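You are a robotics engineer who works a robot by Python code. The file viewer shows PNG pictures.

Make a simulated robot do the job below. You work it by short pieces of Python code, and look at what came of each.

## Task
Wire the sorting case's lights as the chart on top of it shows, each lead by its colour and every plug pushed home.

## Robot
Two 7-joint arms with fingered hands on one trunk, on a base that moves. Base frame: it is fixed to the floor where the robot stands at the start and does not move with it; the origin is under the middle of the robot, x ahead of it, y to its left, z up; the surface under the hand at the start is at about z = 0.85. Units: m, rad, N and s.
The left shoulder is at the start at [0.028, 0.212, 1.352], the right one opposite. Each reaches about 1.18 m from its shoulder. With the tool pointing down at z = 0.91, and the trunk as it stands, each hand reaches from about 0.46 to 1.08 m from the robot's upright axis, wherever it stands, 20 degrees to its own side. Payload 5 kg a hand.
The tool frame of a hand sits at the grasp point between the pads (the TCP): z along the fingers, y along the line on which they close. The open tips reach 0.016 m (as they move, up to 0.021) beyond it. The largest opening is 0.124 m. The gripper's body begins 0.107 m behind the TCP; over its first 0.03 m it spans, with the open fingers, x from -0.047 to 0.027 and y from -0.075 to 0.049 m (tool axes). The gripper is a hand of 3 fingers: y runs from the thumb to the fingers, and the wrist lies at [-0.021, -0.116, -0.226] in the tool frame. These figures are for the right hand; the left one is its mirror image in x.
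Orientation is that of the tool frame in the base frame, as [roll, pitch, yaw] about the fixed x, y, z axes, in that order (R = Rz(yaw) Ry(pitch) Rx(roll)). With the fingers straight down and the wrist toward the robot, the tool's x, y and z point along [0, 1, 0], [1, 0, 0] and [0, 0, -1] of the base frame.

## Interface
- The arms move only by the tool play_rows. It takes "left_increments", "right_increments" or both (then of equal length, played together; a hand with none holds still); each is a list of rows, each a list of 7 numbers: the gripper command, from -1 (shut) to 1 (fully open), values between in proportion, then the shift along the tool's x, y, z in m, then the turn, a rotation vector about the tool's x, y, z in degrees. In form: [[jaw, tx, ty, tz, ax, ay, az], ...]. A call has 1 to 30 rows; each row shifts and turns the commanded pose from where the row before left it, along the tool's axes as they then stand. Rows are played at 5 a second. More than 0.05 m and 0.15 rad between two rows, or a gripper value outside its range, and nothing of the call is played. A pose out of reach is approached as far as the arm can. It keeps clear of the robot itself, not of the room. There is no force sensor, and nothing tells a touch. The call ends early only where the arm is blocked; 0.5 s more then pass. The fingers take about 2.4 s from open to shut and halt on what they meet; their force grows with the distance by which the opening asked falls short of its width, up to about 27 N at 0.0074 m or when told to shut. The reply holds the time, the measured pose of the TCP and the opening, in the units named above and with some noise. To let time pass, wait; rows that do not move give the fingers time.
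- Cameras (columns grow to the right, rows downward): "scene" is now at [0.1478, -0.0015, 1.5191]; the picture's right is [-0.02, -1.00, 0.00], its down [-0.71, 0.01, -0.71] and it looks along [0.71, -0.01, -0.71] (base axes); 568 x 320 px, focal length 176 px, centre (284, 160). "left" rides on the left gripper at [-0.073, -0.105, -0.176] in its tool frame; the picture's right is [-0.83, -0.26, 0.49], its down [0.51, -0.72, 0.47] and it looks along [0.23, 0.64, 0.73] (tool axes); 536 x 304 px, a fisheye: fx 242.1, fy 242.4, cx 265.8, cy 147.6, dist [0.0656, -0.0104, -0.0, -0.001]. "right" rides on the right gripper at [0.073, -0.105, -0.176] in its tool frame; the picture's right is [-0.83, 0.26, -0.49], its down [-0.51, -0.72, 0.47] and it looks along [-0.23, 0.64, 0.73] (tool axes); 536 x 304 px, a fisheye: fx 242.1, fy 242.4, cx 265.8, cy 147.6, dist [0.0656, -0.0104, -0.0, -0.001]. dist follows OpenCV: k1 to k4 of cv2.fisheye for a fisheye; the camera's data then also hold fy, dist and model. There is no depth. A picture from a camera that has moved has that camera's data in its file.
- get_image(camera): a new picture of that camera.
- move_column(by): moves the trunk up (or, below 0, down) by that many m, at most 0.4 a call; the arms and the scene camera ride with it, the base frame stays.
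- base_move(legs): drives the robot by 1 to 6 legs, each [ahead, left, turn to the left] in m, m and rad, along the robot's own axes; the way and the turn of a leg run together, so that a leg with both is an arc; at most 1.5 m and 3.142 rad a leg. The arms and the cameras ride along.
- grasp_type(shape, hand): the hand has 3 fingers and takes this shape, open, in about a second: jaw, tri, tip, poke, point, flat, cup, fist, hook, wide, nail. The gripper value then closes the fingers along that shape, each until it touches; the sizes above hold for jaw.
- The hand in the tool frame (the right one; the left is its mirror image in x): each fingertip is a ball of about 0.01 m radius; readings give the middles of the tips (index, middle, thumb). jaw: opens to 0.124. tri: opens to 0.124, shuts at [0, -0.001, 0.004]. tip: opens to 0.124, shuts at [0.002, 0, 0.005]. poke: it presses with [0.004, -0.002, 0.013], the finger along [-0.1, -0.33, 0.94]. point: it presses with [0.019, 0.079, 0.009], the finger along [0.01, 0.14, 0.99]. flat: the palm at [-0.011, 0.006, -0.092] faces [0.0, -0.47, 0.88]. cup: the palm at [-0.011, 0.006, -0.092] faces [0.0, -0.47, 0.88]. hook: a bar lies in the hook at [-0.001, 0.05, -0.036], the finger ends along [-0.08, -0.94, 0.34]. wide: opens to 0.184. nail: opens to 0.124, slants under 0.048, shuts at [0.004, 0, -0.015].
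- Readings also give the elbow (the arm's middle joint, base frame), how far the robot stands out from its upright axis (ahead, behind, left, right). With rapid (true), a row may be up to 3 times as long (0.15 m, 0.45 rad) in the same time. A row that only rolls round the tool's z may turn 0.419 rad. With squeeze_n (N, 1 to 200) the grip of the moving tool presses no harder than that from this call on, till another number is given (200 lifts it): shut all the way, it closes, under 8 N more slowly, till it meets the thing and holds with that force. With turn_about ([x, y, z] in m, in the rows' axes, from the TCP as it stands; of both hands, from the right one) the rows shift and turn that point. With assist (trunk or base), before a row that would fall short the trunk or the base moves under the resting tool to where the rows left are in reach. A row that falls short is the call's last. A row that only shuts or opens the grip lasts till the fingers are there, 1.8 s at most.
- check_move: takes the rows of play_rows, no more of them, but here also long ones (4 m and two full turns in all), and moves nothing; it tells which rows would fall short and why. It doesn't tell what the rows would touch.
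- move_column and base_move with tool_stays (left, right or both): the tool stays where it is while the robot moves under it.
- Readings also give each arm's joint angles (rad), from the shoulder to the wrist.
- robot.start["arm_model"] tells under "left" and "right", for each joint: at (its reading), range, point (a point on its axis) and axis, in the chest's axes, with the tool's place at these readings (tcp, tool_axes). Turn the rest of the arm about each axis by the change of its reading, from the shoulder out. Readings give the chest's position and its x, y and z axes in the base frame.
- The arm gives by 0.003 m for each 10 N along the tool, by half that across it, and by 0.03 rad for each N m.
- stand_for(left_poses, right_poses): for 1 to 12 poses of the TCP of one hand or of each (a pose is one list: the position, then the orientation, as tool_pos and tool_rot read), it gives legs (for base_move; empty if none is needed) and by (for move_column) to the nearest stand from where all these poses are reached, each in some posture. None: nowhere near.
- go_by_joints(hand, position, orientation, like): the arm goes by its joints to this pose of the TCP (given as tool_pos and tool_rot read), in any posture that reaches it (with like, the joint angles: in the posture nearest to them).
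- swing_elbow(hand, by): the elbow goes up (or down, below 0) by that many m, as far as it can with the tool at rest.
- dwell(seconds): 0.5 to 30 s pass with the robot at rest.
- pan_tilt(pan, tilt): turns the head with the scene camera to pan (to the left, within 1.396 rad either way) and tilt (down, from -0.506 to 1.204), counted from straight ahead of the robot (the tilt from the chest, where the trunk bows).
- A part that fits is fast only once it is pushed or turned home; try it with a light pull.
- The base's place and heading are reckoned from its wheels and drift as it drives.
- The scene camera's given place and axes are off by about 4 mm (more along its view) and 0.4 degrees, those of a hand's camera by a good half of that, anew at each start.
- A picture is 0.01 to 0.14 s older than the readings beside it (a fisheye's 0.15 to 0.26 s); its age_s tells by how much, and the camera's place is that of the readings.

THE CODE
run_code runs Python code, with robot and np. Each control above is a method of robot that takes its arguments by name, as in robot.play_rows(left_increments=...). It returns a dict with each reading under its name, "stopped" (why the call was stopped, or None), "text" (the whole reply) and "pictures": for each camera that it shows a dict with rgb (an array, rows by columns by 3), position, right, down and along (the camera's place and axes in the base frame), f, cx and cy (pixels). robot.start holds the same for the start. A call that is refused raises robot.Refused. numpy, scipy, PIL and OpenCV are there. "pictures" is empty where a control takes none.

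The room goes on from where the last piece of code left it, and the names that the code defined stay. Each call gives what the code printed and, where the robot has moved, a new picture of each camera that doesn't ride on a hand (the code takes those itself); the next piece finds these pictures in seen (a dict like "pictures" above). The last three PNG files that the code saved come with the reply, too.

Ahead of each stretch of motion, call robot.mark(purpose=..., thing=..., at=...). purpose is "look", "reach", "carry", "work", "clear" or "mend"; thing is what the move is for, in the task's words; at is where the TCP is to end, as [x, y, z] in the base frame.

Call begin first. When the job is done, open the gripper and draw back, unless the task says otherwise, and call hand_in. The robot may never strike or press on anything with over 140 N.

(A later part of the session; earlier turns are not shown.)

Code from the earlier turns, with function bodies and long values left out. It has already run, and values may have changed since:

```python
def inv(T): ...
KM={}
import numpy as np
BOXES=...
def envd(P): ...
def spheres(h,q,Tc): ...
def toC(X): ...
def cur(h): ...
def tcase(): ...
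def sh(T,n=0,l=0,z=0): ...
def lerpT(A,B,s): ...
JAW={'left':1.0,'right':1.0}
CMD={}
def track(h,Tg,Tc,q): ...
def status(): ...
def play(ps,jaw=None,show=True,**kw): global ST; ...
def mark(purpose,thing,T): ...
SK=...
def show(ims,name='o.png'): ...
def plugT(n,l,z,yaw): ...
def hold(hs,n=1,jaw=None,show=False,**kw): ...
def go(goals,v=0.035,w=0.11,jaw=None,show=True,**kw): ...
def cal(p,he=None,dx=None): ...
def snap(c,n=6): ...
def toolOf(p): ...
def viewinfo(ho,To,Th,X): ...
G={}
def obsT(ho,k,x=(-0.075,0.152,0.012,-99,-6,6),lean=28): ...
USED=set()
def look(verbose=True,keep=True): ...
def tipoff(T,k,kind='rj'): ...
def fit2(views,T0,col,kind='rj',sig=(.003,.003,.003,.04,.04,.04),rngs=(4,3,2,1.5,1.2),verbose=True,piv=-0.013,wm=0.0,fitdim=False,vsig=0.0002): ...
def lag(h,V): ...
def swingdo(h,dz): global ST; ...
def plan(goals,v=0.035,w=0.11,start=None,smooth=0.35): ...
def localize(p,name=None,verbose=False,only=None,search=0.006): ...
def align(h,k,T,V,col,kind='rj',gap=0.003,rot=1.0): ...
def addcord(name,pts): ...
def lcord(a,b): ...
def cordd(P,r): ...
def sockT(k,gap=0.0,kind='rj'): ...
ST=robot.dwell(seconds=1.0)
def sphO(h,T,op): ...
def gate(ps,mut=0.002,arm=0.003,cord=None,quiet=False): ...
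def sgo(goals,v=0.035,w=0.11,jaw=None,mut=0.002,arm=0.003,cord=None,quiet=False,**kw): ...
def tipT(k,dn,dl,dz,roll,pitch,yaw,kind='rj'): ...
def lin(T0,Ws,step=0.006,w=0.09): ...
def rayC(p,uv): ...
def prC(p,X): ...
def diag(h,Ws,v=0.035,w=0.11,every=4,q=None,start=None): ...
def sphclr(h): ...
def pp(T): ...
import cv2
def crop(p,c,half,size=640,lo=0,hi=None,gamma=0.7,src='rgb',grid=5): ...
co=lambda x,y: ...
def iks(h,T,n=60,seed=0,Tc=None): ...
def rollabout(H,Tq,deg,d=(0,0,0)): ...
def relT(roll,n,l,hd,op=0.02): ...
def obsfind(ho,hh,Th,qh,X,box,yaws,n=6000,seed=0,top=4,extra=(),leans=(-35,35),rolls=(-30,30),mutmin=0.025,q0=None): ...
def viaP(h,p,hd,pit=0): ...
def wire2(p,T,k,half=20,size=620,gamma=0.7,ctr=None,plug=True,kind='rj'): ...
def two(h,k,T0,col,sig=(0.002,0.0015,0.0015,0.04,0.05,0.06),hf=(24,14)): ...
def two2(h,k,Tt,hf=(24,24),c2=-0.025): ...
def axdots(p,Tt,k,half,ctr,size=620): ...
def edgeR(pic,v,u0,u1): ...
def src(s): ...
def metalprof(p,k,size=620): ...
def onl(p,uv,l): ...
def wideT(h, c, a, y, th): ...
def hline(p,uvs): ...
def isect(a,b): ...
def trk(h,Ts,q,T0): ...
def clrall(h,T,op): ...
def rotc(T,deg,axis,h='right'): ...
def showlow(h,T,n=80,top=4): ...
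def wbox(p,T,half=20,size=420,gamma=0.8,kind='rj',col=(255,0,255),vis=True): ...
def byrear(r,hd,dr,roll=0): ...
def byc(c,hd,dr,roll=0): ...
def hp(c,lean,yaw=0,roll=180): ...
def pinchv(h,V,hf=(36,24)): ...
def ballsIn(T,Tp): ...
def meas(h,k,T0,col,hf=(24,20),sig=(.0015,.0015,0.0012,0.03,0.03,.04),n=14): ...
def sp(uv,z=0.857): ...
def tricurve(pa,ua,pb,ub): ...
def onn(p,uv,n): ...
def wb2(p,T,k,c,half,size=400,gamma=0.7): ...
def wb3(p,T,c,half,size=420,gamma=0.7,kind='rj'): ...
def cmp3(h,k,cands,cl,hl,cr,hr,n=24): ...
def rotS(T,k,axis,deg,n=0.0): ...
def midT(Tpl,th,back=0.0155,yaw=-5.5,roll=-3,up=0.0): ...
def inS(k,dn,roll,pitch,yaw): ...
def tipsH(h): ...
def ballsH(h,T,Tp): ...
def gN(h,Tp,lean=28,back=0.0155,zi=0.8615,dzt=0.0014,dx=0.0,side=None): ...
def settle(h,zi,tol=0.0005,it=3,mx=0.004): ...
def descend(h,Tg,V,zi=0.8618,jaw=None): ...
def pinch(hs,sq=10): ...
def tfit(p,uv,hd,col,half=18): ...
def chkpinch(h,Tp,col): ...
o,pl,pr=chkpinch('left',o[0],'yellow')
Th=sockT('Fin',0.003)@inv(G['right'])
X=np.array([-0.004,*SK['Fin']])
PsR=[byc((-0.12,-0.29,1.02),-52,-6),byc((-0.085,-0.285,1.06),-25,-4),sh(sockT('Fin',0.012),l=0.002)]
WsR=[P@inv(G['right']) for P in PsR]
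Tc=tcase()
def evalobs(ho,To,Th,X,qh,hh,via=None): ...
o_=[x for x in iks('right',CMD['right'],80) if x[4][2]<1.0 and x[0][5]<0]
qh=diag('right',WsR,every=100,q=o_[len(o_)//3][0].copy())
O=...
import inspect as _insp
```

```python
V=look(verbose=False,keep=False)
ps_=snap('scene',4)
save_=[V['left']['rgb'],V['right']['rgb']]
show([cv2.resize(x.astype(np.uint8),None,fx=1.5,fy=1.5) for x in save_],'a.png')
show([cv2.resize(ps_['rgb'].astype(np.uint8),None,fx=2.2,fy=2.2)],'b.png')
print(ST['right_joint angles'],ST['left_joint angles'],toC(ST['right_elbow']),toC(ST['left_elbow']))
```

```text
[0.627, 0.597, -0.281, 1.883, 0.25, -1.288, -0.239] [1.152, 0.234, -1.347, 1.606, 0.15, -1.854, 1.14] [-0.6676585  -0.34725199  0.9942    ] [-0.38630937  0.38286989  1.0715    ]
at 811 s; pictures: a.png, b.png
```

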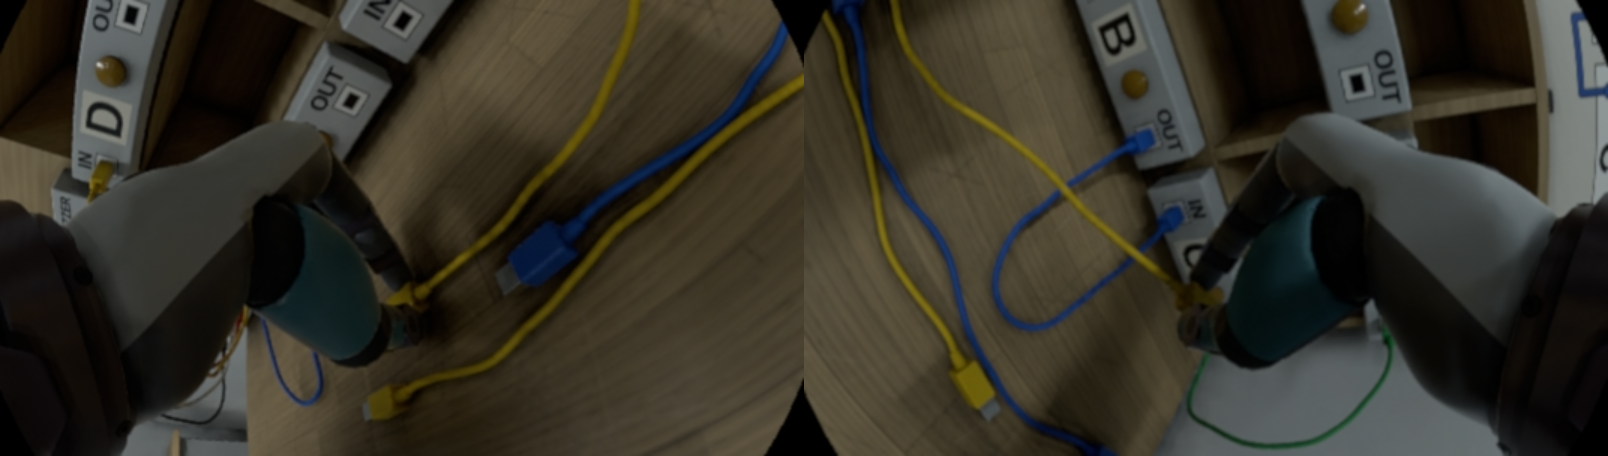

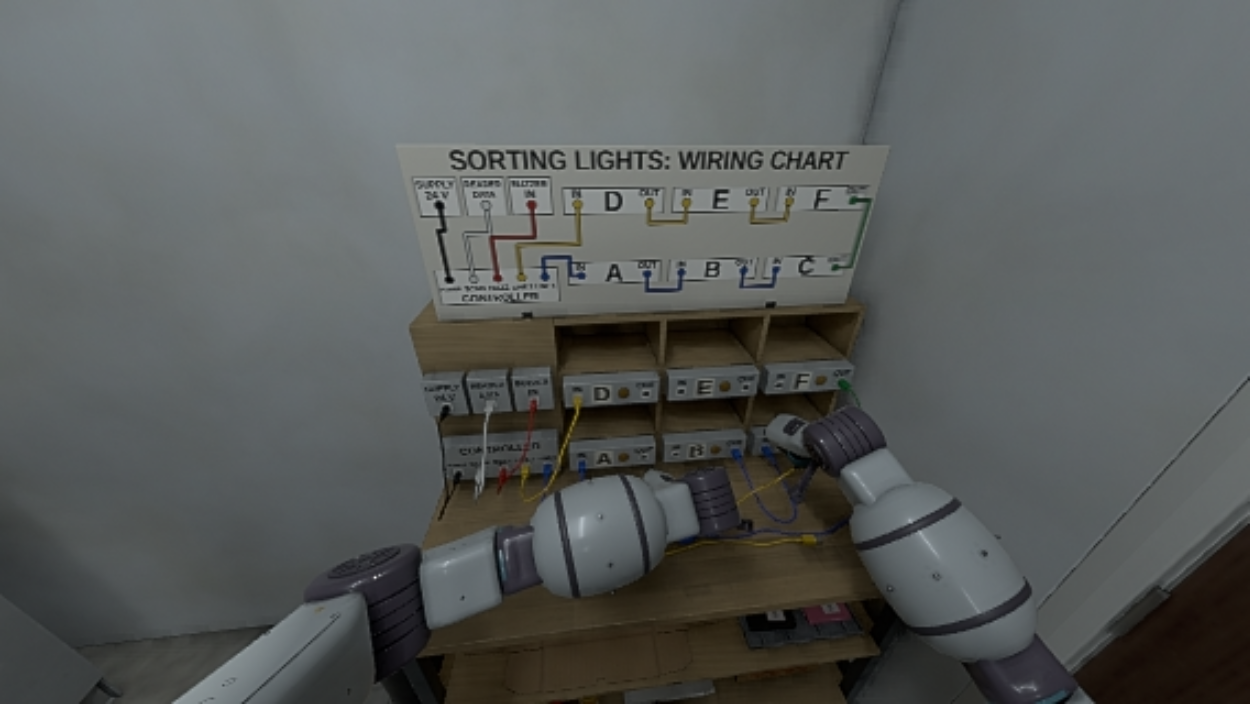

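```python
mark('carry','the yellow lead (E OUT to F IN)',WsR[-1])
swingdo('right',-0.075)
print(np.round(ST['right_joint angles'],2),sphclr('right'))
q=diag('right',WsR,every=2)
```

```text
swing None [-0.637 -0.157  0.919]
[ 0.58  0.14  0.11  1.88  0.04 -1.36 -0.74] [319. 296. 245. 196. 143. 143. 197. 176. 227. 196.]
0 [-0.13 -0.3   0.98] [ 0.58  0.14  0.11  1.89  0.05 -1.36 -0.74] j2 0.54 arm 0.144 elb [-0.64 -0.16  0.92]
2 [-0.13 -0.3   0.99] [ 0.59  0.16  0.11  1.9   0.11 -1.38 -0.79] j2 0.56 arm 0.150 elb [-0.64 -0.17  0.92]
4 [-0.12 -0.29  1.01] [ 0.62  0.21  0.12  1.92  0.29 -1.43 -0.9 ] j6 0.57 arm 0.151 elb [-0.63 -0.2   0.93]
6 [-0.11 -0.28  1.04] [ 0.67  0.26  0.13  1.88  0.49 -1.48 -1.03] j6 0.52 arm 0.123 elb [-0.61 -0.22  0.95]
8 [-0.1  -0.28  1.05] [ 0.73  0.31  0.14  1.81  0.68 -1.53 -1.17] j6 0.47 arm 0.093 elb [-0.59 -0.25  0.97]
10 [-0.09 -0.28  1.07] [ 0.81  0.35  0.13  1.7   0.85 -1.6  -1.31] j6 0.41 arm 0.065 elb [-0.57 -0.27  0.99]
12 [-0.07 -0.29  1.08] [ 0.91  0.38  0.1   1.54  0.98 -1.67 -1.47] j6 0.33 arm 0.036 elb [-0.54 -0.28  1.03]
14 [-0.05 -0.29  1.08] [ 1.01  0.39  0.06  1.37  1.07 -1.75 -1.61] j6 0.26 arm 0.014 elb [-0.51 -0.29  1.06]
16 [-0.04 -0.29  1.09] [ 1.05  0.4   0.05  1.3   1.09 -1.78 -1.67] j6 0.23 arm 0.007 elb [-0.5  -0.3   1.08]
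at 813 s; pictures: scene
```

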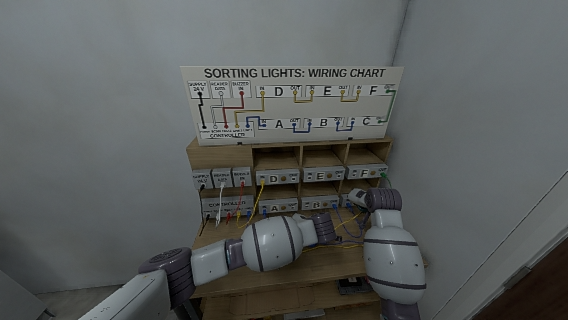

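```python
Th=sockT('Fin',0.003,'rj')@inv(G['right']);X=np.array([-0.004,*SK['Fin']])
qh=q
ch=(Th@np.array([0.073,-0.105,-0.176,1]))[:3];print('right cam dir',((ch-X)/np.linalg.norm(ch-X)).round(2),np.linalg.norm(ch-X))
up=sh(CMD['left'],z=0.03,l=-0.008)
for To in [O[0],sh(O[0],n=-0.01),sh(obsT('left','Fin'),z=-0.008),sh(obsT('left','Fin'),z=-0.03),sh(obsT('left','Fin'),z=-0.06)]:
    print(pp(To),evalobs('left',To,Th,X,qh,'right',via=[up]),'plug',pp(To@G['left']))
# second insertion
T2=sockT('Eout',0.003,'rj')@inv(G['left']);print(pp(T2))
```

```text
right cam dir [-0.74 -0.44  0.51] 0.2417666085381784
(array([-0.04 , -0.177,  0.97 ]), array([161., -34.,  70.])) ('lim 0.34 e 0.000 mut 0.049 env 0.027 cord 0.069 | free 33 los 0.0047 D 0.236', array([-0.97,  0.19, -0.15]), array([192.,  33.])) plug (array([-0.029, -0.162,  0.964]), array([-12., -11.,  58.]))
(array([-0.05 , -0.177,  0.97 ]), array([161., -34.,  70.])) ('lim 0.35 e 0.000 mut 0.050 env 0.036 cord 0.069 | free 35 los 0.0047 D 0.246', array([-0.97,  0.19, -0.15]), array([192.,  35.])) plug (array([-0.039, -0.162,  0.964]), array([-12., -11.,  58.]))
(array([-0.079, -0.144,  1.081]), array([174., -22., 101.])) ('lim 0.06 e 0.000 mut 0.002 env 0.033 cord 0.186 | free 32 los 0.0094 D 0.214', array([-0.8 ,  0.01,  0.6 ]), array([376.,  32.])) plug (array([-0.08 , -0.128,  1.071]), array([-3.,  3., 95.]))
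(array([-0.079, -0.144,  1.059]), array([174., -22., 101.])) ('lim 0.08 e 0.000 mut -0.003 env 0.028 cord 0.166 | free 15 los 0.0085 D 0.202', array([-0.85,  0.01,  0.53]), array([360.,  15.])) plug (array([-0.08 , -0.128,  1.049]), array([-3.,  3., 95.]))
(array([-0.079, -0.144,  1.029]), array([174., -22., 101.])) ('lim 0.12 e 0.000 mut -0.005 env 0.027 cord 0.140 | free -12 los 0.0068 D 0.188', array([-0.91,  0.01,  0.41]), array([334., -11.])) plug (array([-0.08 , -0.128,  1.019]), array([-3.,  3., 95.]))
(array([-0.031, -0.221,  1.086]), array([177., -25.,   5.]))
at 813 s; pictures: none, as the robot has not moved
```

```python
OL=sh(O[0],n=-0.008)
up=sh(CMD['left'],z=0.025,l=-0.006)
mid=lerpT(up,OL,0.45);mid[2,3]+=0.012
goals={'left':[up,mid,OL],'right':WsR[:2]}
ps=plan(goals,0.03,0.10)
for i in range(0,len(ps['left']),2):
    a=ps['left'][i]@G['left'];b=ps['right'][i]@G['right']
    ra=a[:3,3]-a[:3,0]*0.0255;rb=b[:3,3]-b[:3,0]*0.0255
    print(i,a[:3,3].round(3),b[:3,3].round(3),round(np.linalg.norm(ra-rb),3))
gate(ps)
```

```text
0 [-0.156  0.049  0.857] [-0.121 -0.317  0.969] 0.336
2 [-0.156  0.048  0.861] [-0.119 -0.314  0.978] 0.335
4 [-0.156  0.045  0.873] [-0.115 -0.306  1.004] 0.331
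6 [-0.148  0.029  0.889] [-0.106 -0.299  1.027] 0.316
8 [-0.127 -0.006  0.908] [-0.091 -0.295  1.042] 0.283
10 [-0.107 -0.041  0.926] [-0.077 -0.291  1.057] 0.251
12 [-0.082 -0.085  0.941] [-0.073 -0.29   1.061] 0.21
14 [-0.055 -0.131  0.955] [-0.073 -0.29   1.061] 0.169
16 [-0.039 -0.159  0.963] [-0.073 -0.29   1.061] 0.148
rows 18 {'left': [0.125, 0.034, 0.129, 0.0], 'right': [0.068, 0.084, 0.415, 0.0]} mut 0.027 cord {'left': 0.069, 'right': 0.07} OK
at 813 s; pictures: none, as the robot has not moved
```

```python
mark('carry','the yellow lead (E OUT to F IN)',WsR[1])
r=play(ps,show=False,squeeze_n=12)
print(r['stopped'] if r else None);status();print(sphclr('right'),toC(ST['right_elbow']).round(3),np.round(ST['right_joint angles'],2),np.round(ST['left_joint angles'],2))
V=look(verbose=False,keep=False)
show([cv2.resize(V[x]['rgb'].astype(np.uint8),None,fx=1.5,fy=1.5) for x in ('left','right')],'a.png')
q=diag('right',WsR[2:],every=1)
```

```text
Traceback (most recent call last):
  File "code504", line 4, in <module>
    print(r['stopped'] if r else None);status();print(sphclr('right'),toC(ST['right_elbow']).round(3),np.round(ST['right_joint angles'],2),np.round(ST['left_joint angles'],2))
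          ~^^^^^^^^^^^
TypeError: 'bool' object is not subscriptable
at 817 s; pictures: scene
```

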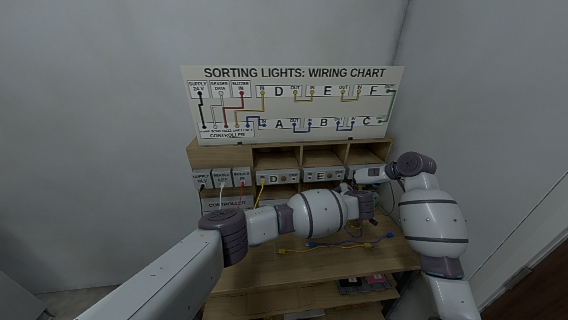

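```python
status();print(sphclr('right'),toC(ST['right_elbow']).round(3),np.round(ST['right_joint angles'],2),np.round(ST['left_joint angles'],2))
V=look(verbose=False,keep=False)
show([cv2.resize(V[x]['rgb'].astype(np.uint8),None,fx=1.5,fy=1.5) for x in ('left','right')],'a.png')
q=diag('right',WsR[2:],every=1)
```

```text
t 817.3
 left at [-0.0477 -0.1764  0.9711] off [0.3 0.4 1.1] mm [-0.1 -0.2  0.2] deg open 0.0110 clr 0.156/0.034 q [ 1.39 -0.05 -1.49  1.25  0.06 -1.43  0.85] tips [[-3.1, 14.7, 4.9], [1.1, -17.1, 3.3]]
 right at [-0.0876 -0.2828  1.0666] off [ 1.5 -1.1 -1.8] mm [0.  0.2 0.1] deg open 0.0131 clr 0.066/0.082 q [ 0.79  0.4   0.08  1.71  0.88 -1.55 -1.26] tips [[2.7, 14.2, 4.8], [-0.7, -18.6, 2.8]]
[276. 215. 140. 121.  77.  72.  98.  66. 139. 128.] [-0.582 -0.281  0.997] [ 0.79  0.4   0.08  1.71  0.88 -1.55 -1.26] [ 1.39 -0.05 -1.49  1.25  0.06 -1.43  0.85]
0 [-0.09 -0.28  1.07] [ 0.79  0.4   0.08  1.72  0.88 -1.55 -1.26] j6 0.46 arm 0.068 elb [-0.58 -0.29  1.  ]
1 [-0.08 -0.28  1.07] [ 0.81  0.4   0.08  1.69  0.91 -1.56 -1.29] j6 0.44 arm 0.062 elb [-0.58 -0.29  1.  ]
2 [-0.08 -0.28  1.07] [ 0.86  0.41  0.07  1.61  0.98 -1.6  -1.37] j6 0.41 arm 0.048 elb [-0.56 -0.3   1.02]
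3 [-0.07 -0.29  1.08] [ 0.91  0.42  0.05  1.53  1.04 -1.64 -1.45] j6 0.37 arm 0.034 elb [-0.55 -0.3   1.03]
4 [-0.06 -0.29  1.08] [ 0.97  0.43  0.03  1.44  1.09 -1.68 -1.53] j6 0.33 arm 0.022 elb [-0.53 -0.31  1.05]
5 [-0.05 -0.29  1.08] [ 1.03  0.44  0.    1.34  1.13 -1.72 -1.61] j6 0.29 arm 0.011 elb [-0.52 -0.31  1.07]
6 [-0.04 -0.29  1.09] [ 1.05  0.44 -0.01  1.3   1.15 -1.74 -1.65] j6 0.27 arm 0.007 elb [-0.51 -0.31  1.08]
at 818 s; pictures: a.png
```

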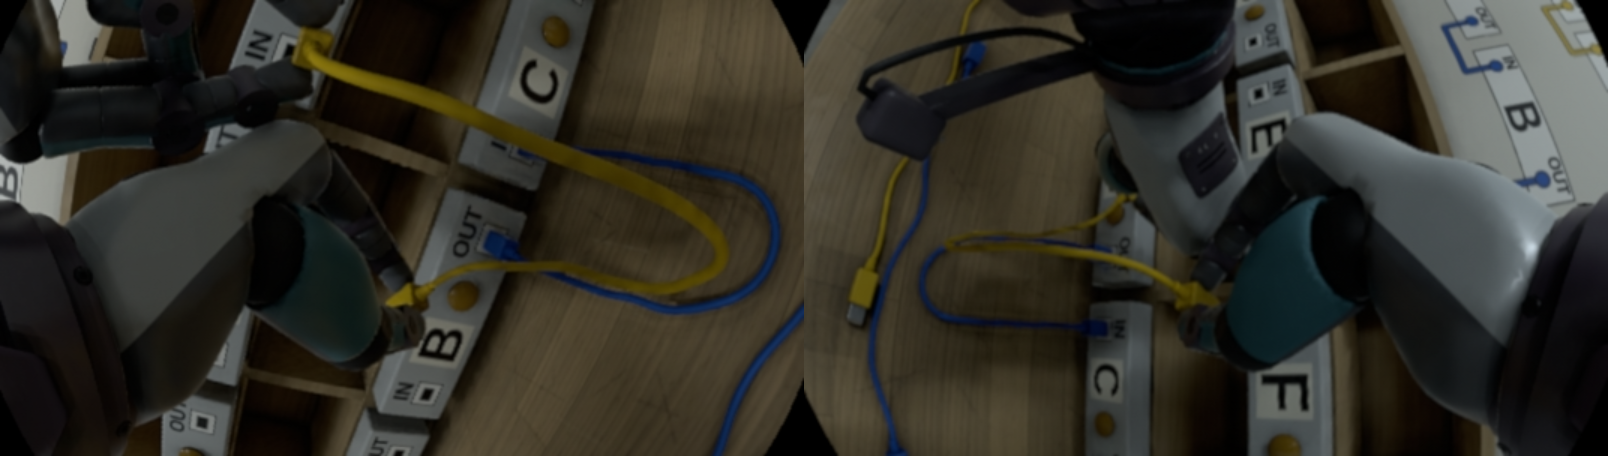

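```python
mark('carry','the yellow lead (E OUT to F IN)',WsR[2])
sgo({'right':[WsR[2]]},v=0.02,w=0.08,arm=0.003)
status();print(sphclr('right'),toC(ST['right_elbow']).round(3))
T,V=meas('right','Fin',cur('right')@G['right'],'yellow',hf=(30,22),sig=(.003,.002,0.002,0.05,0.05,.06))
```

```text
rows 9 {'right': [0.007, 0.048, 0.265, 0.0]} mut 0.027 cord {'right': 0.099} OK
t 819.8
 left at [-0.0482 -0.1767  0.9712] off [-0.2  0.1  1.2] mm [-0.1  0.   0.1] deg open 0.0115 clr 0.157/0.036 q [ 1.39 -0.05 -1.49  1.25  0.06 -1.42  0.85] tips [[-3.1, 14.7, 4.9], [1.1, -17.1, 3.3]]
 right at [-0.04   -0.2934  1.082 ] off [ 1.3 -0.6 -3.8] mm [0.1 0.1 0.1] deg open 0.0131 clr 0.005/0.047 q [ 1.05  0.44 -0.01  1.29  1.15 -1.74 -1.65] tips [[2.7, 14.2, 4.8], [-0.6, -18.0, 2.9]]
[267. 199. 100.  86.  46.  28.  41.   5.  67.  75.] [-0.507 -0.308  1.078]
plug [-0.0219 -0.2944  1.0741] rpy [-0.5 -4.6  0.8] d [ 0.8  0.  -0.2] sd [0.4 0.3 0.2] [1.  0.4 1. ] n [20, 30] mad px 0.19 
tip [-9.97  1.74 -2.01] lag [ 1.2 -0.9 -3.7]
at 820 s; pictures: scene, o.png
```

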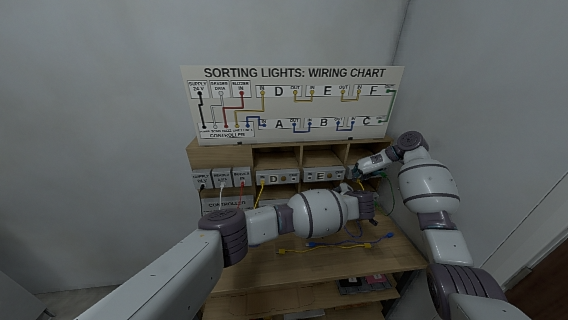

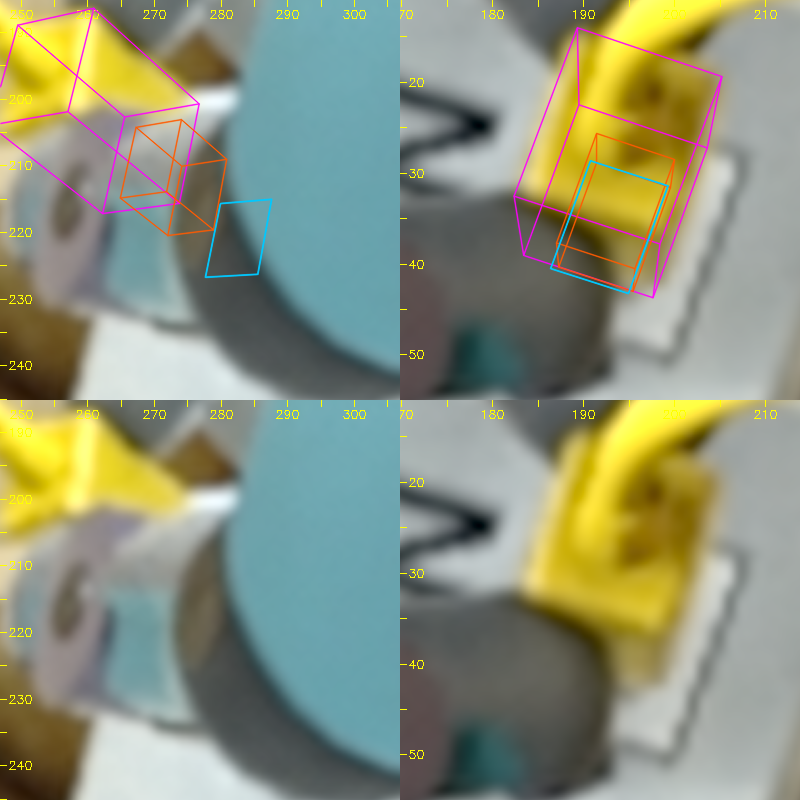

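```python
align('right','Fin',T,V,'yellow',gap=0.003)
status();print(sphclr('right'))
T,V=meas('right','Fin',cur('right')@G['right'],'yellow',hf=(30,22))
```

```text
t 821.1
 left at [-0.048  -0.1767  0.9712] off [0.  0.1 1.2] mm [-0.1  0.   0.1] deg open 0.0115 clr 0.156/0.035 q [ 1.39 -0.05 -1.49  1.25  0.06 -1.42  0.85] tips [[-3.1, 14.7, 4.9], [1.1, -17.1, 3.3]]
 right at [-0.0316 -0.2956  1.0862] off [ 1.8 -1.3 -4.1] mm [-0.1  0.   0.1] deg open 0.0129 clr 0.001/0.037 q [ 1.12  0.44 -0.04  1.2   1.14 -1.77 -1.62] tips [[2.7, 14.2, 4.8], [-0.6, -18.0, 2.9]]
[267. 200. 101.  88.  44.  26.  38.   1.  63.  71.]
plug [-0.0143 -0.2966  1.0771] rpy [-1.   0.9  1.1] d [-0.2 -0.5  0.5] sd [0.3 0.2 0.2] [1.  0.5 0.8] n [21, 30] mad px 0.16 
tip [-2.28 -0.41 -0.15] lag [ 2.  -1.8 -4. ]
at 821 s; pictures: scene, o.png
```

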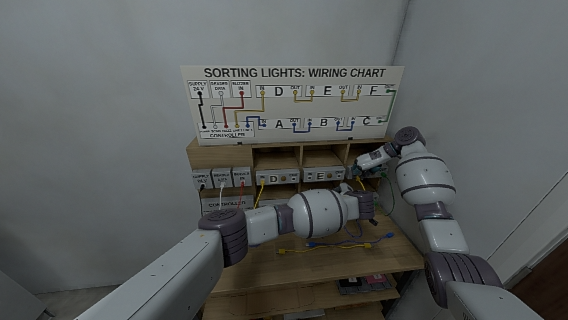

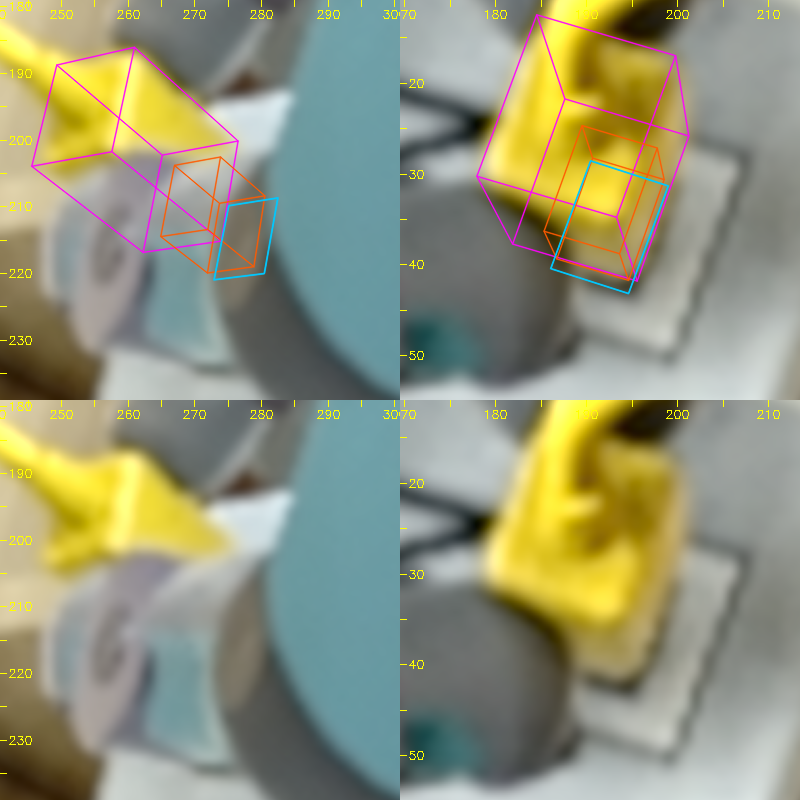

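```python
_,P,r_=spheres('right',np.array(ST['right_joint angles']),tcase())
print(np.c_[P[:10],r_[:10]].round(3))
ps_=localize(snap('scene',10)) if False else cal(snap('scene',10))
c=prC(ps_,P[7])[0];im,M=crop(ps_,c,50,800,gamma=0.7);im=im.copy()
for i in range(4,10):
    u=prC(ps_,P[i])[0]*M[0,0]+M[:,2];o=rayC(ps_,c)[0];rad=r_[i]/np.linalg.norm(P[i]-o)*176*M[0,0]
    cv2.circle(im,tuple(u.astype(int)),int(rad),(255,0,255),1);cv2.putText(im,str(i),tuple(u.astype(int)),0,0.5,(255,255,0))
show([im],'a.png')
```

```text
[[-0.707 -0.153  1.264  0.08 ]
 [-0.607 -0.225  1.189  0.075]
 [-0.491 -0.309  1.102  0.075]
 [-0.395 -0.337  1.15   0.062]
 [-0.3   -0.366  1.198  0.09 ]
 [-0.254 -0.379  1.221  0.095]
 [-0.192 -0.397  1.251  0.065]
 [-0.101 -0.453  1.269  0.046]
 [-0.115 -0.391  1.318  0.046]
 [-0.089 -0.387  1.255  0.042]]
at 821 s; pictures: a.png
```

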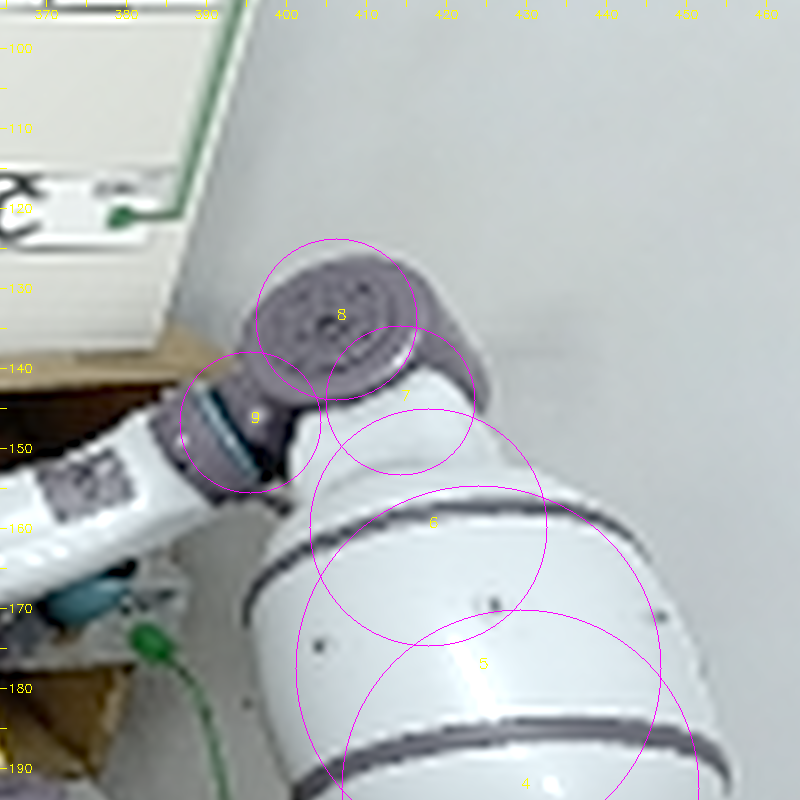

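```python
k='Fin';h='right'
H=tipT(k,-1.0,0,0,-1.0,0,-0.3)@inv(T)@CMD[h]
mark('work','the yellow lead (E OUT to F IN)',sh(H,n=0.005))
go({h:[H,sh(H,n=0.005)]},v=0.0025,w=0.04,show=False)
status();print(sphclr('right'))
T,V=meas('right','Fin',cur('right')@G['right'],'yellow',hf=(30,22))
```

```text
t 822.6
 left at [-0.0483 -0.1769  0.9713] off [-0.3 -0.1  1.3] mm [-0.1  0.   0.1] deg open 0.0115 clr 0.157/0.036 q [ 1.39 -0.05 -1.49  1.25  0.06 -1.42  0.85] tips [[-3.1, 14.7, 4.9], [1.1, -17.1, 3.3]]
 right at [-0.0268 -0.2946  1.0887] off [ 0.4 -1.6 -1.2] mm [0.1 0.  0.1] deg open 0.0133 clr 0.005/0.034 q [ 1.11  0.43 -0.04  1.22  1.13 -1.74 -1.61] tips [[2.7, 14.2, 4.8], [-0.6, -18.0, 2.9]]
[268. 201. 102.  90.  47.  29.  41.   5.  67.  74.]
plug [-0.0105 -0.2954  1.0769] rpy [-0.9  3.5  0.2] d [-1.4  0.1 -1.7] sd [0.3 0.2 0.2] [0.9 0.5 0.6] n [16, 34] mad px 0.10 
tip [ 1.43  0.66 -0.91] lag [-0.5 -1.7 -2.5]
at 823 s; pictures: scene, o.png
```

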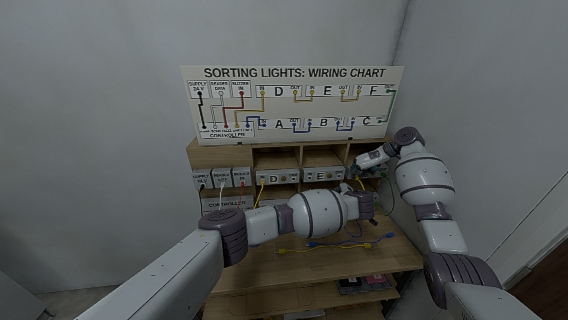

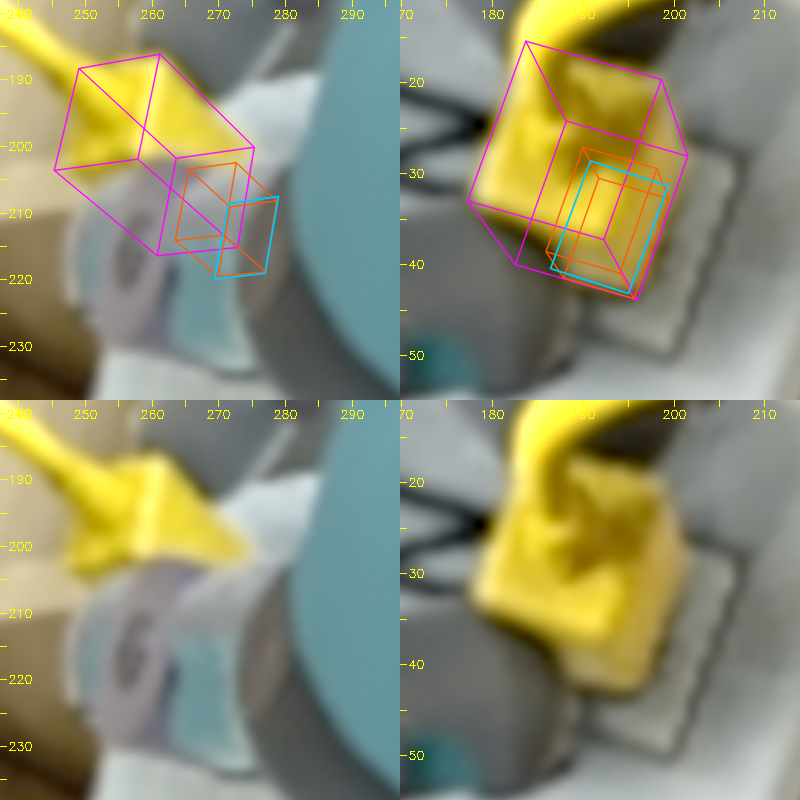

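```python
go({h:[sh(CMD[h],z=-0.001,l=-0.0002,n=0.001),sh(CMD[h],z=-0.0012,l=-0.0003,n=0.0035)]},v=0.002,w=0.04,show=False)
status()
T,V=meas('right','Fin',cur('right')@G['right'],'yellow',hf=(30,22),sig=(.002,.0015,0.0015,0.04,0.06,.05))
```

```text
t 823.8
 left at [-0.0485 -0.1769  0.9713] off [-0.5 -0.   1.3] mm [-0.1  0.   0.1] deg open 0.0115 clr 0.157/0.036 q [ 1.39 -0.05 -1.49  1.25  0.06 -1.42  0.85] tips [[-3.1, 14.7, 4.9], [1.1, -17.1, 3.3]]
 right at [-0.0246 -0.293   1.0865] off [-0.9  0.4 -2.2] mm [0.1 0.  0.1] deg open 0.0116 clr 0.007/0.031 q [ 1.12  0.43 -0.04  1.2   1.12 -1.74 -1.61] tips [[2.9, 12.7, 4.5], [-0.6, -18.0, 2.9]]
plug [-0.0079 -0.2955  1.0765] rpy [-3.3  1.6 -0.5] d [-0.8 -1.5 -0.3] sd [0.3 0.2 0.2] [1.  0.5 0.8] n [19, 30] mad px 0.13 
tip [ 4.12  0.38 -0.91] lag [-1.  -0.6 -2.7]
at 824 s; pictures: scene, o.png
```

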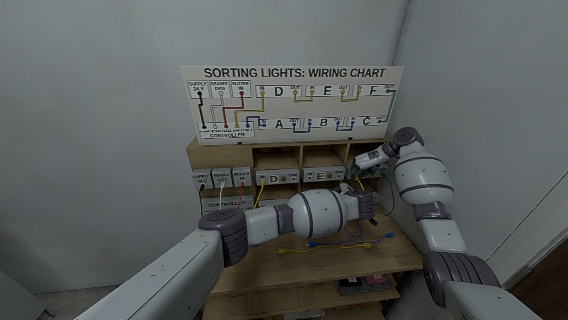

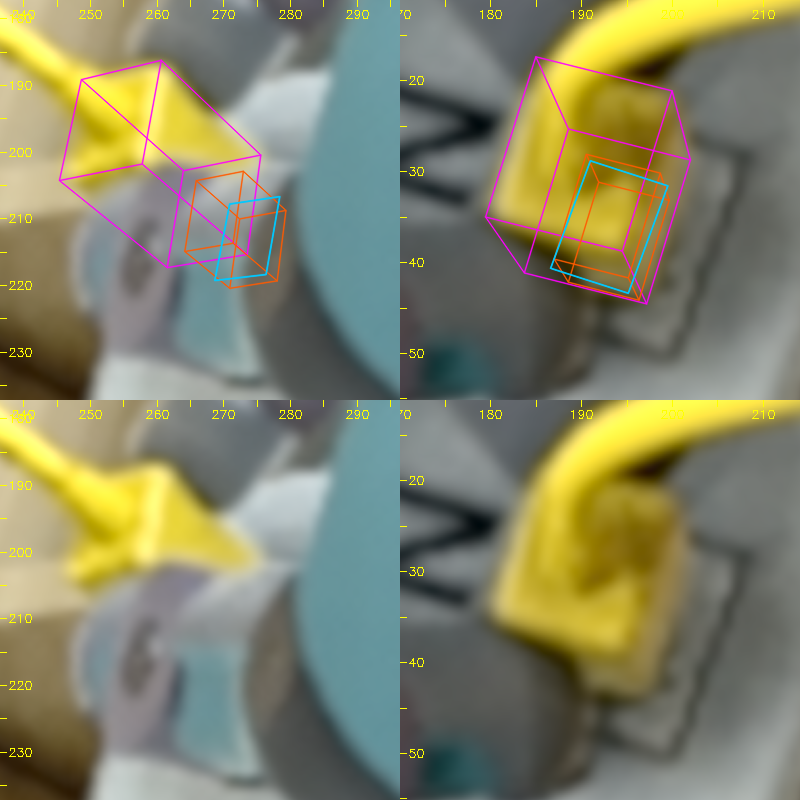

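```python
def ballsP(h,V,T):
    t=np.array(ST[h+'_fingertips'])[[0,2]];To=toolOf(V[h]);P=t@To[:3,:3].T+To[:3,3];return ((P-T[:3,3])@T[:3,:3]*1000).round(1)
print(ballsP(h,V,T))
go({h:[sh(CMD[h],n=0.004,z=0.0002,l=-0.0004)]},v=0.002,w=0.04,show=False)
status()
T,V=meas('right','Fin',tipT(k,6.8,0,0,-2,1,0),'yellow',hf=(30,22),sig=(.002,.001,0.001,0.04,0.05,.05));print(ballsP(h,V,T))
```

```text
[[-17.   14.1   5.2]
 [-16.2 -16.8   4.8]]
t 825.0
 left at [-0.049  -0.1769  0.9713] off [-1.  -0.1  1.3] mm [-0.1  0.   0.1] deg open 0.0115 clr 0.157/0.035 q [ 1.39 -0.05 -1.49  1.25  0.06 -1.42  0.85] tips [[-3.1, 14.7, 4.9], [1.1, -17.1, 3.3]]
 right at [-0.0222 -0.293   1.0871] off [-2.5  0.7 -1.8] mm [0.  0.1 0. ] deg open 0.0116 clr 0.007/0.028 q [ 1.12  0.43 -0.05  1.19  1.12 -1.74 -1.62] tips [[2.9, 12.7, 4.5], [-0.6, -18.0, 2.9]]
plug [-0.0059 -0.2957  1.0766] rpy [-3.2  2.7  0.8] d [-0.6  0.1 -0.3] sd [0.3 0.2 0.2] [1.  0.5 0.7] n [21, 32] mad px 0.11 
tip [ 6.12  0.46 -1.03] lag [-2.9 -0.9 -2.2]
[[-16.7  13.9   5.5]
 [-16.6 -17.    5.1]]
at 825 s; pictures: scene, o.png
```

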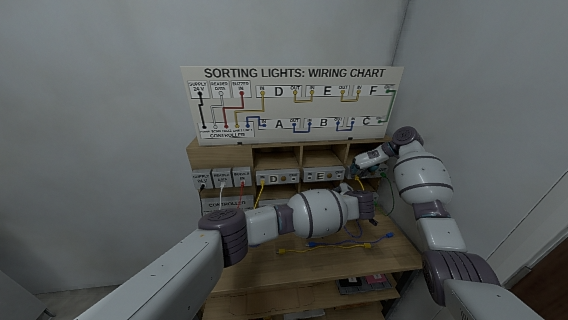

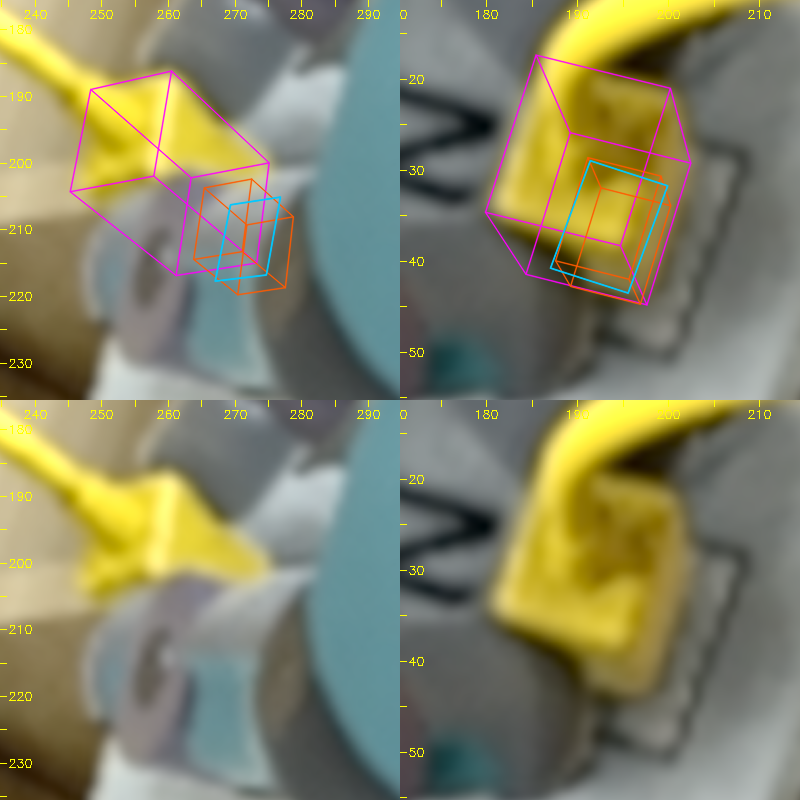

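```python
C0=CMD[h].copy()
go({h:[sh(CMD[h],n=0.006,z=-0.0016,l=-0.0008)]},v=0.003,w=0.04,show=False,squeeze_n=200)
status()
T,V=meas('right','Fin',tipT(k,10,0,0,-2,1,0),'yellow',hf=(30,22),sig=(.003,.001,0.001,0.04,0.05,.05));print(ballsP(h,V,T))
```

```text
t 826.3
 left at [-0.049  -0.1767  0.9715] off [-1.   0.1  1.5] mm [-0.1  0.   0.1] deg open 0.0115 clr 0.157/0.035 q [ 1.39 -0.05 -1.49  1.25  0.06 -1.42  0.85] tips [[-3.1, 14.7, 4.9], [1.1, -17.1, 3.3]]
 right at [-0.0155 -0.2952  1.0862] off [-1.8 -0.7 -1.1] mm [ 0.  -0.   0.1] deg open 0.0100 clr 0.005/0.023 q [ 1.14  0.42 -0.05  1.17  1.12 -1.73 -1.63] tips [[3.3, 12.0, 5.1], [0.2, -17.5, 2.6]]
plug [-0.003  -0.2961  1.0766] rpy [-2.9  2.5  1.7] d [-0.9 -0.4 -0.3] sd [0.3 0.2 0.2] [1.  0.5 1. ] n [19, 28] mad px 0.10 
tip [ 9.02  0.29 -0.99] lag [-4.5 -0.4 -1.7]
[[-15.1  13.7   3.7]
 [-16.1 -16.    4.2]]
at 826 s; pictures: scene, o.png
```

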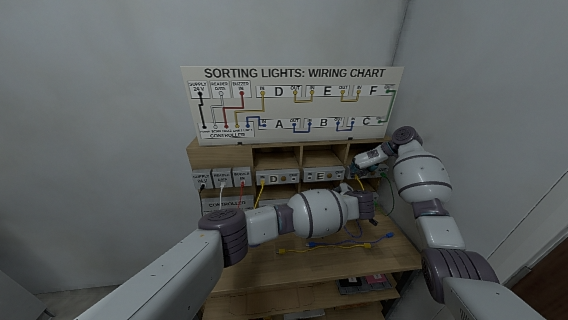

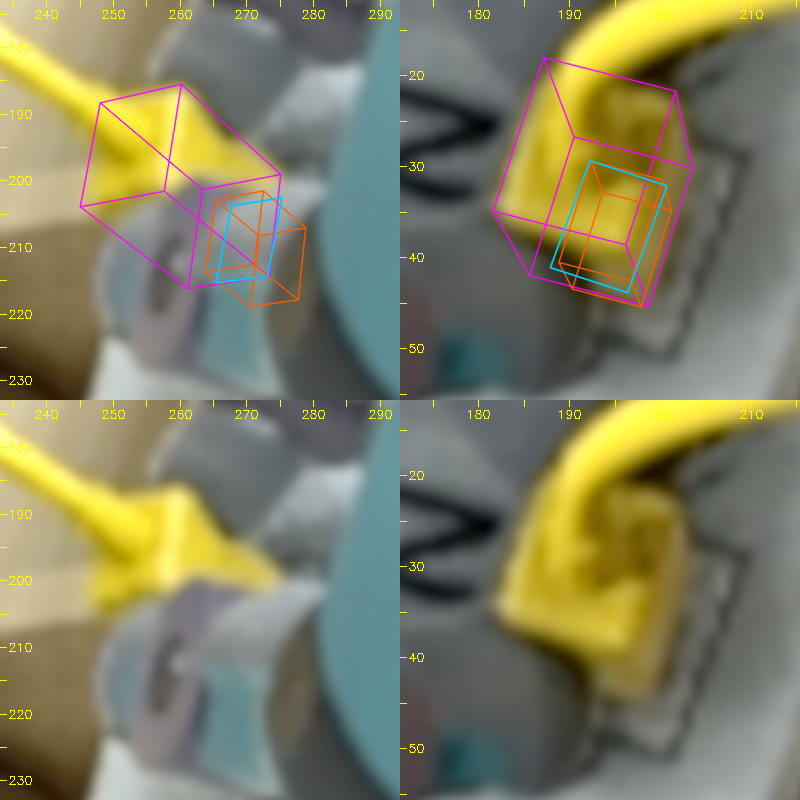

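```python
go({h:[sh(CMD[h],n=0.0075,z=-0.0006,l=-0.0003)]},v=0.003,w=0.04,show=False,squeeze_n=200)
status()
T,V=meas('right','Fin',tipT(k,11.6,0,0,-2,1,0),'yellow',hf=(30,22),sig=(.003,.001,0.001,0.04,0.05,.05));print(ballsP(h,V,T))
```

```text
t 827.3
 left at [-0.0514 -0.1753  0.9733] off [-3.4  1.5  3.3] mm [-0.3  0.   0. ] deg open 0.0115 clr 0.159/0.037 q [ 1.39 -0.05 -1.49  1.25  0.06 -1.42  0.85] tips [[-3.1, 14.7, 4.9], [1.1, -17.1, 3.3]]
 right at [-0.0144 -0.2949  1.0865] off [-8.2 -0.  -0.2] mm [-0.   0.1 -0. ] deg open 0.0103 clr 0.006/0.020 q [ 1.15  0.42 -0.06  1.14  1.12 -1.73 -1.64] tips [[3.5, 12.7, 4.4], [2.5, -16.1, 3.1]]
plug [-0.0004 -0.2956  1.0768] rpy [-2.   2.   1.8] d [ 0.   0.  -0.2] sd [0.3 0.2 0.2] [1.  0.5 0.8] n [15, 29] mad px 0.12 
tip [11.62  0.8  -0.68] lag [-9.2 -0.3 -0.3]
[[-15.4  13.7   4.8]
 [-17.6 -15.    3.8]]
at 827 s; pictures: scene, o.png
```

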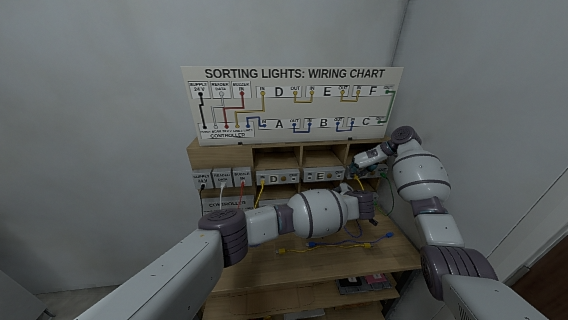

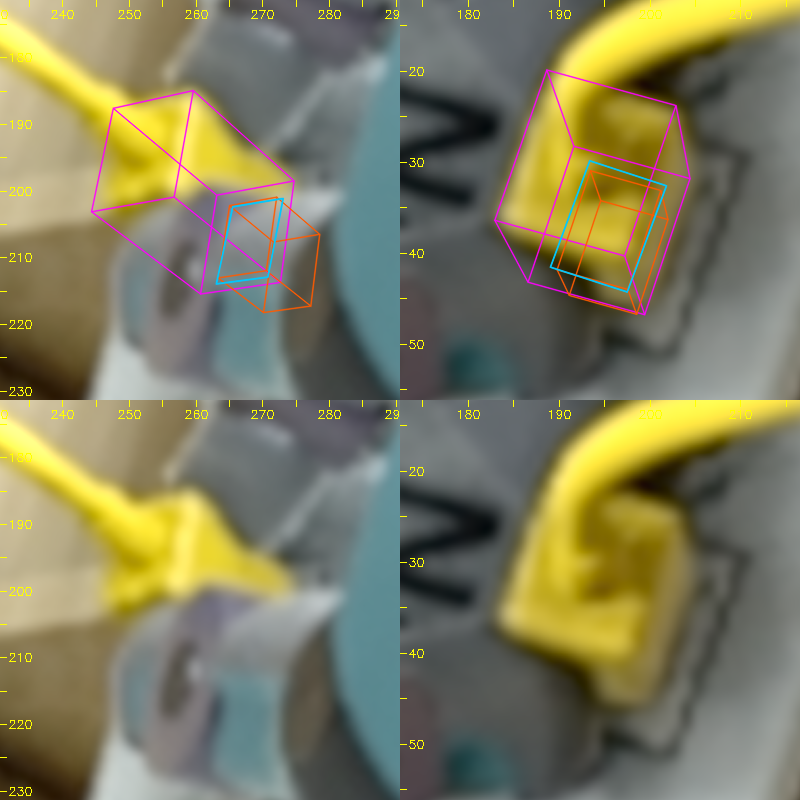

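```python
go({h:[sh(CMD[h],n=0.002,z=-0.0003)]},v=0.003,w=0.04,show=False,squeeze_n=200)
V=look(verbose=False,keep=False);V={x:localize(snap(x,14)) for x in ('left','right')}
T=fit2([V['right'],V['left']],tipT(k,11.6,0,0,-2,1,0),'yellow','rj',sig=(.003,.001,0.001,0.04,0.05,.05),rngs=(2.5,2,1.5,1.2),wm=0.6);print('pressed tip',tipoff(T,k,'rj'),'lag',lag(h,V))
lg=np.array(lag(h,V))
go({h:[sh(CMD[h],n=lg[0]*1e-3+0.0005,z=0.0018,l=0.0006)]},v=0.005,w=0.04,show=False,squeeze_n=200)
status()
go({h:[sh(CMD[h],n=-0.0035)]},v=0.004,w=0.04,show=False,squeeze_n=200)
status()
T,V=meas('right','Fin',tipT(k,11.6,0,0,-2,1,0),'yellow',hf=(30,22),sig=(.003,.001,0.001,0.04,0.05,.05));print(ballsP(h,V,T))
```

```text
plug [-0.     -0.2955  1.0768] rpy [-2.1  2.2  1.5] d [ 0.4  0.1 -0.2] sd [0.3 0.2 0.2] [1.  0.5 0.9] n [18, 29] mad px 0.14 
pressed tip [11.99  0.79 -0.69] lag [-10.3  -0.4   0.6]
t 828.8
 left at [-0.0488 -0.1761  0.9709] off [-0.8  0.7  0.9] mm [-0.1 -0.   0.1] deg open 0.0115 clr 0.158/0.037 q [ 1.39 -0.05 -1.49  1.25  0.06 -1.42  0.85] tips [[-3.1, 14.7, 4.9], [1.1, -17.1, 3.3]]
 right at [-0.0149 -0.2944  1.085 ] off [-0.9 -0.2 -3.2] mm [ 0.1 -0.1  0.1] deg open 0.0095 clr 0.007/0.022 q [ 1.14  0.42 -0.05  1.17  1.12 -1.73 -1.63] tips [[2.7, 12.7, 5.5], [1.2, -17.8, 3.2]]
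t 829.6
 left at [-0.0484 -0.1756  0.9689] off [-0.4  1.3 -1.1] mm [-0.1 -0.1  0. ] deg open 0.0115 clr 0.156/0.034 q [ 1.39 -0.05 -1.49  1.25  0.06 -1.42  0.85] tips [[-3.1, 14.7, 4.9], [1.1, -17.1, 3.3]]
 right at [-0.0165 -0.2955  1.0839] off [ 1.  -1.3 -4.3] mm [ 0.2 -0.1  0.1] deg open 0.0096 clr 0.007/0.023 q [ 1.13  0.43 -0.05  1.18  1.12 -1.73 -1.62] tips [[2.7, 12.7, 5.5], [-0.2, -17.1, 3.4]]
plug [-0.0005 -0.2953  1.0765] rpy [-2.   0.6  2.5] d [-0.1  0.2 -0.8] sd [0.3 0.2 0.2] [1.1 0.6 1. ] n [17, 25] mad px 0.11 
tip [11.49  1.25 -0.68] lag [ 1.1 -0.8 -2.7]
[[-14.7  13.7   3.8]
 [-16.2 -16.3   4.4]]
at 830 s; pictures: scene, o.png
```

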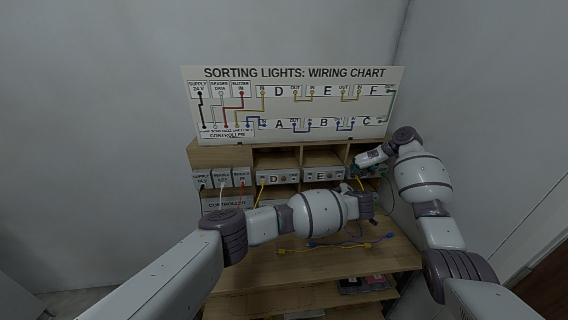

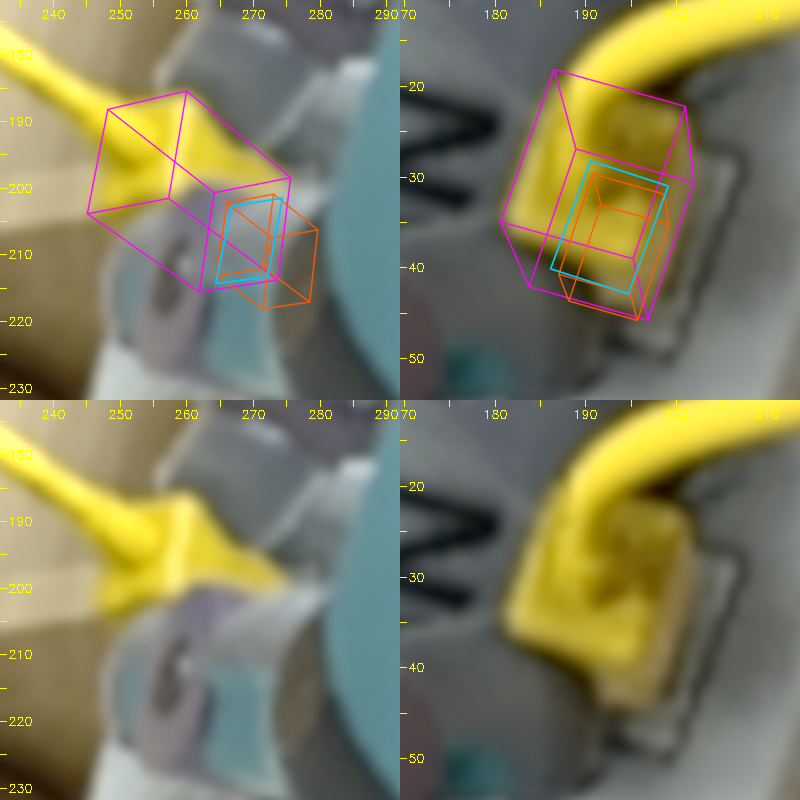

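```python
USED.add('Fin')
print(np.round(lcord('Bout','Cin'),3) if True else '')
Th=sockT('Eout',0.003,'rj')@inv(G['left']);X=np.array([-0.004,*SK['Eout']])
WL=[viaP('left',(-0.075,-0.17,1.01),45,-6),viaP('left',(-0.06,-0.2,1.062),16,-3),sockT('Eout',0.011,'rj')@inv(G['left'])]
qh=diag('left',WL,every=3)
for To in [obsT('right','Eout'),sh(obsT('right','Eout'),z=-0.008)]:
    print(pp(To),evalobs('right',To,Th,X,qh,'left',via=[sh(CMD['right'],z=0.03,n=-0.01)]))
```

```text
[[-0.005 -0.22   0.897]
 [-0.05  -0.22   0.895]
 [-0.1   -0.212  0.877]
 [-0.15  -0.212  0.86 ]
 [-0.185 -0.258  0.857]
 [-0.15  -0.304  0.86 ]
 [-0.1   -0.304  0.877]
 [-0.05  -0.296  0.895]
 [-0.005 -0.296  0.897]]
0 [-0.05 -0.18  0.97] [ 1.39 -0.06 -1.49  1.25  0.06 -1.43  0.85] j2 0.34 arm 0.156 elb [-0.35  0.24  1.16]
3 [-0.07 -0.18  0.99] [ 1.42 -0.03 -1.45  1.33  0.2  -1.42  0.71] j2 0.38 arm 0.163 elb [-0.34  0.25  1.18]
6 [-0.08 -0.19  1.03] [ 1.47  0.03 -1.39  1.41  0.42 -1.33  0.47] j2 0.43 arm 0.173 elb [-0.32  0.28  1.2 ]
9 [-0.08 -0.2   1.06] [ 1.51  0.09 -1.36  1.43  0.62 -1.13  0.19] j2 0.49 arm 0.167 elb [-0.31  0.31  1.22]
12 [-0.05 -0.22  1.08] [ 1.55  0.09 -1.32  1.29  0.97 -0.94 -0.24] j2 0.49 arm 0.097 elb [-0.31  0.31  1.24]
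14 [-0.04 -0.22  1.09] [ 1.56  0.07 -1.31  1.23  1.07 -0.92 -0.38] j2 0.48 arm 0.076 elb [-0.31  0.3   1.24]
(array([-0.079, -0.372,  1.089]), array([174.,  22.,  79.])) ('lim 0.43 e 0.000 mut 0.039 env 0.036 cord 0.057 | free 34 los 0.0088 D 0.216', array([-0.79, -0.02,  0.62]), array([149.,  34.]))
(array([-0.079, -0.372,  1.081]), array([174.,  22.,  79.])) ('lim 0.44 e 0.000 mut 0.040 env 0.033 cord 0.055 | free 28 los 0.0084 D 0.211', array([-0.8 , -0.02,  0.59]), array([155.,  28.]))
at 830 s; pictures: none, as the robot has not moved
```

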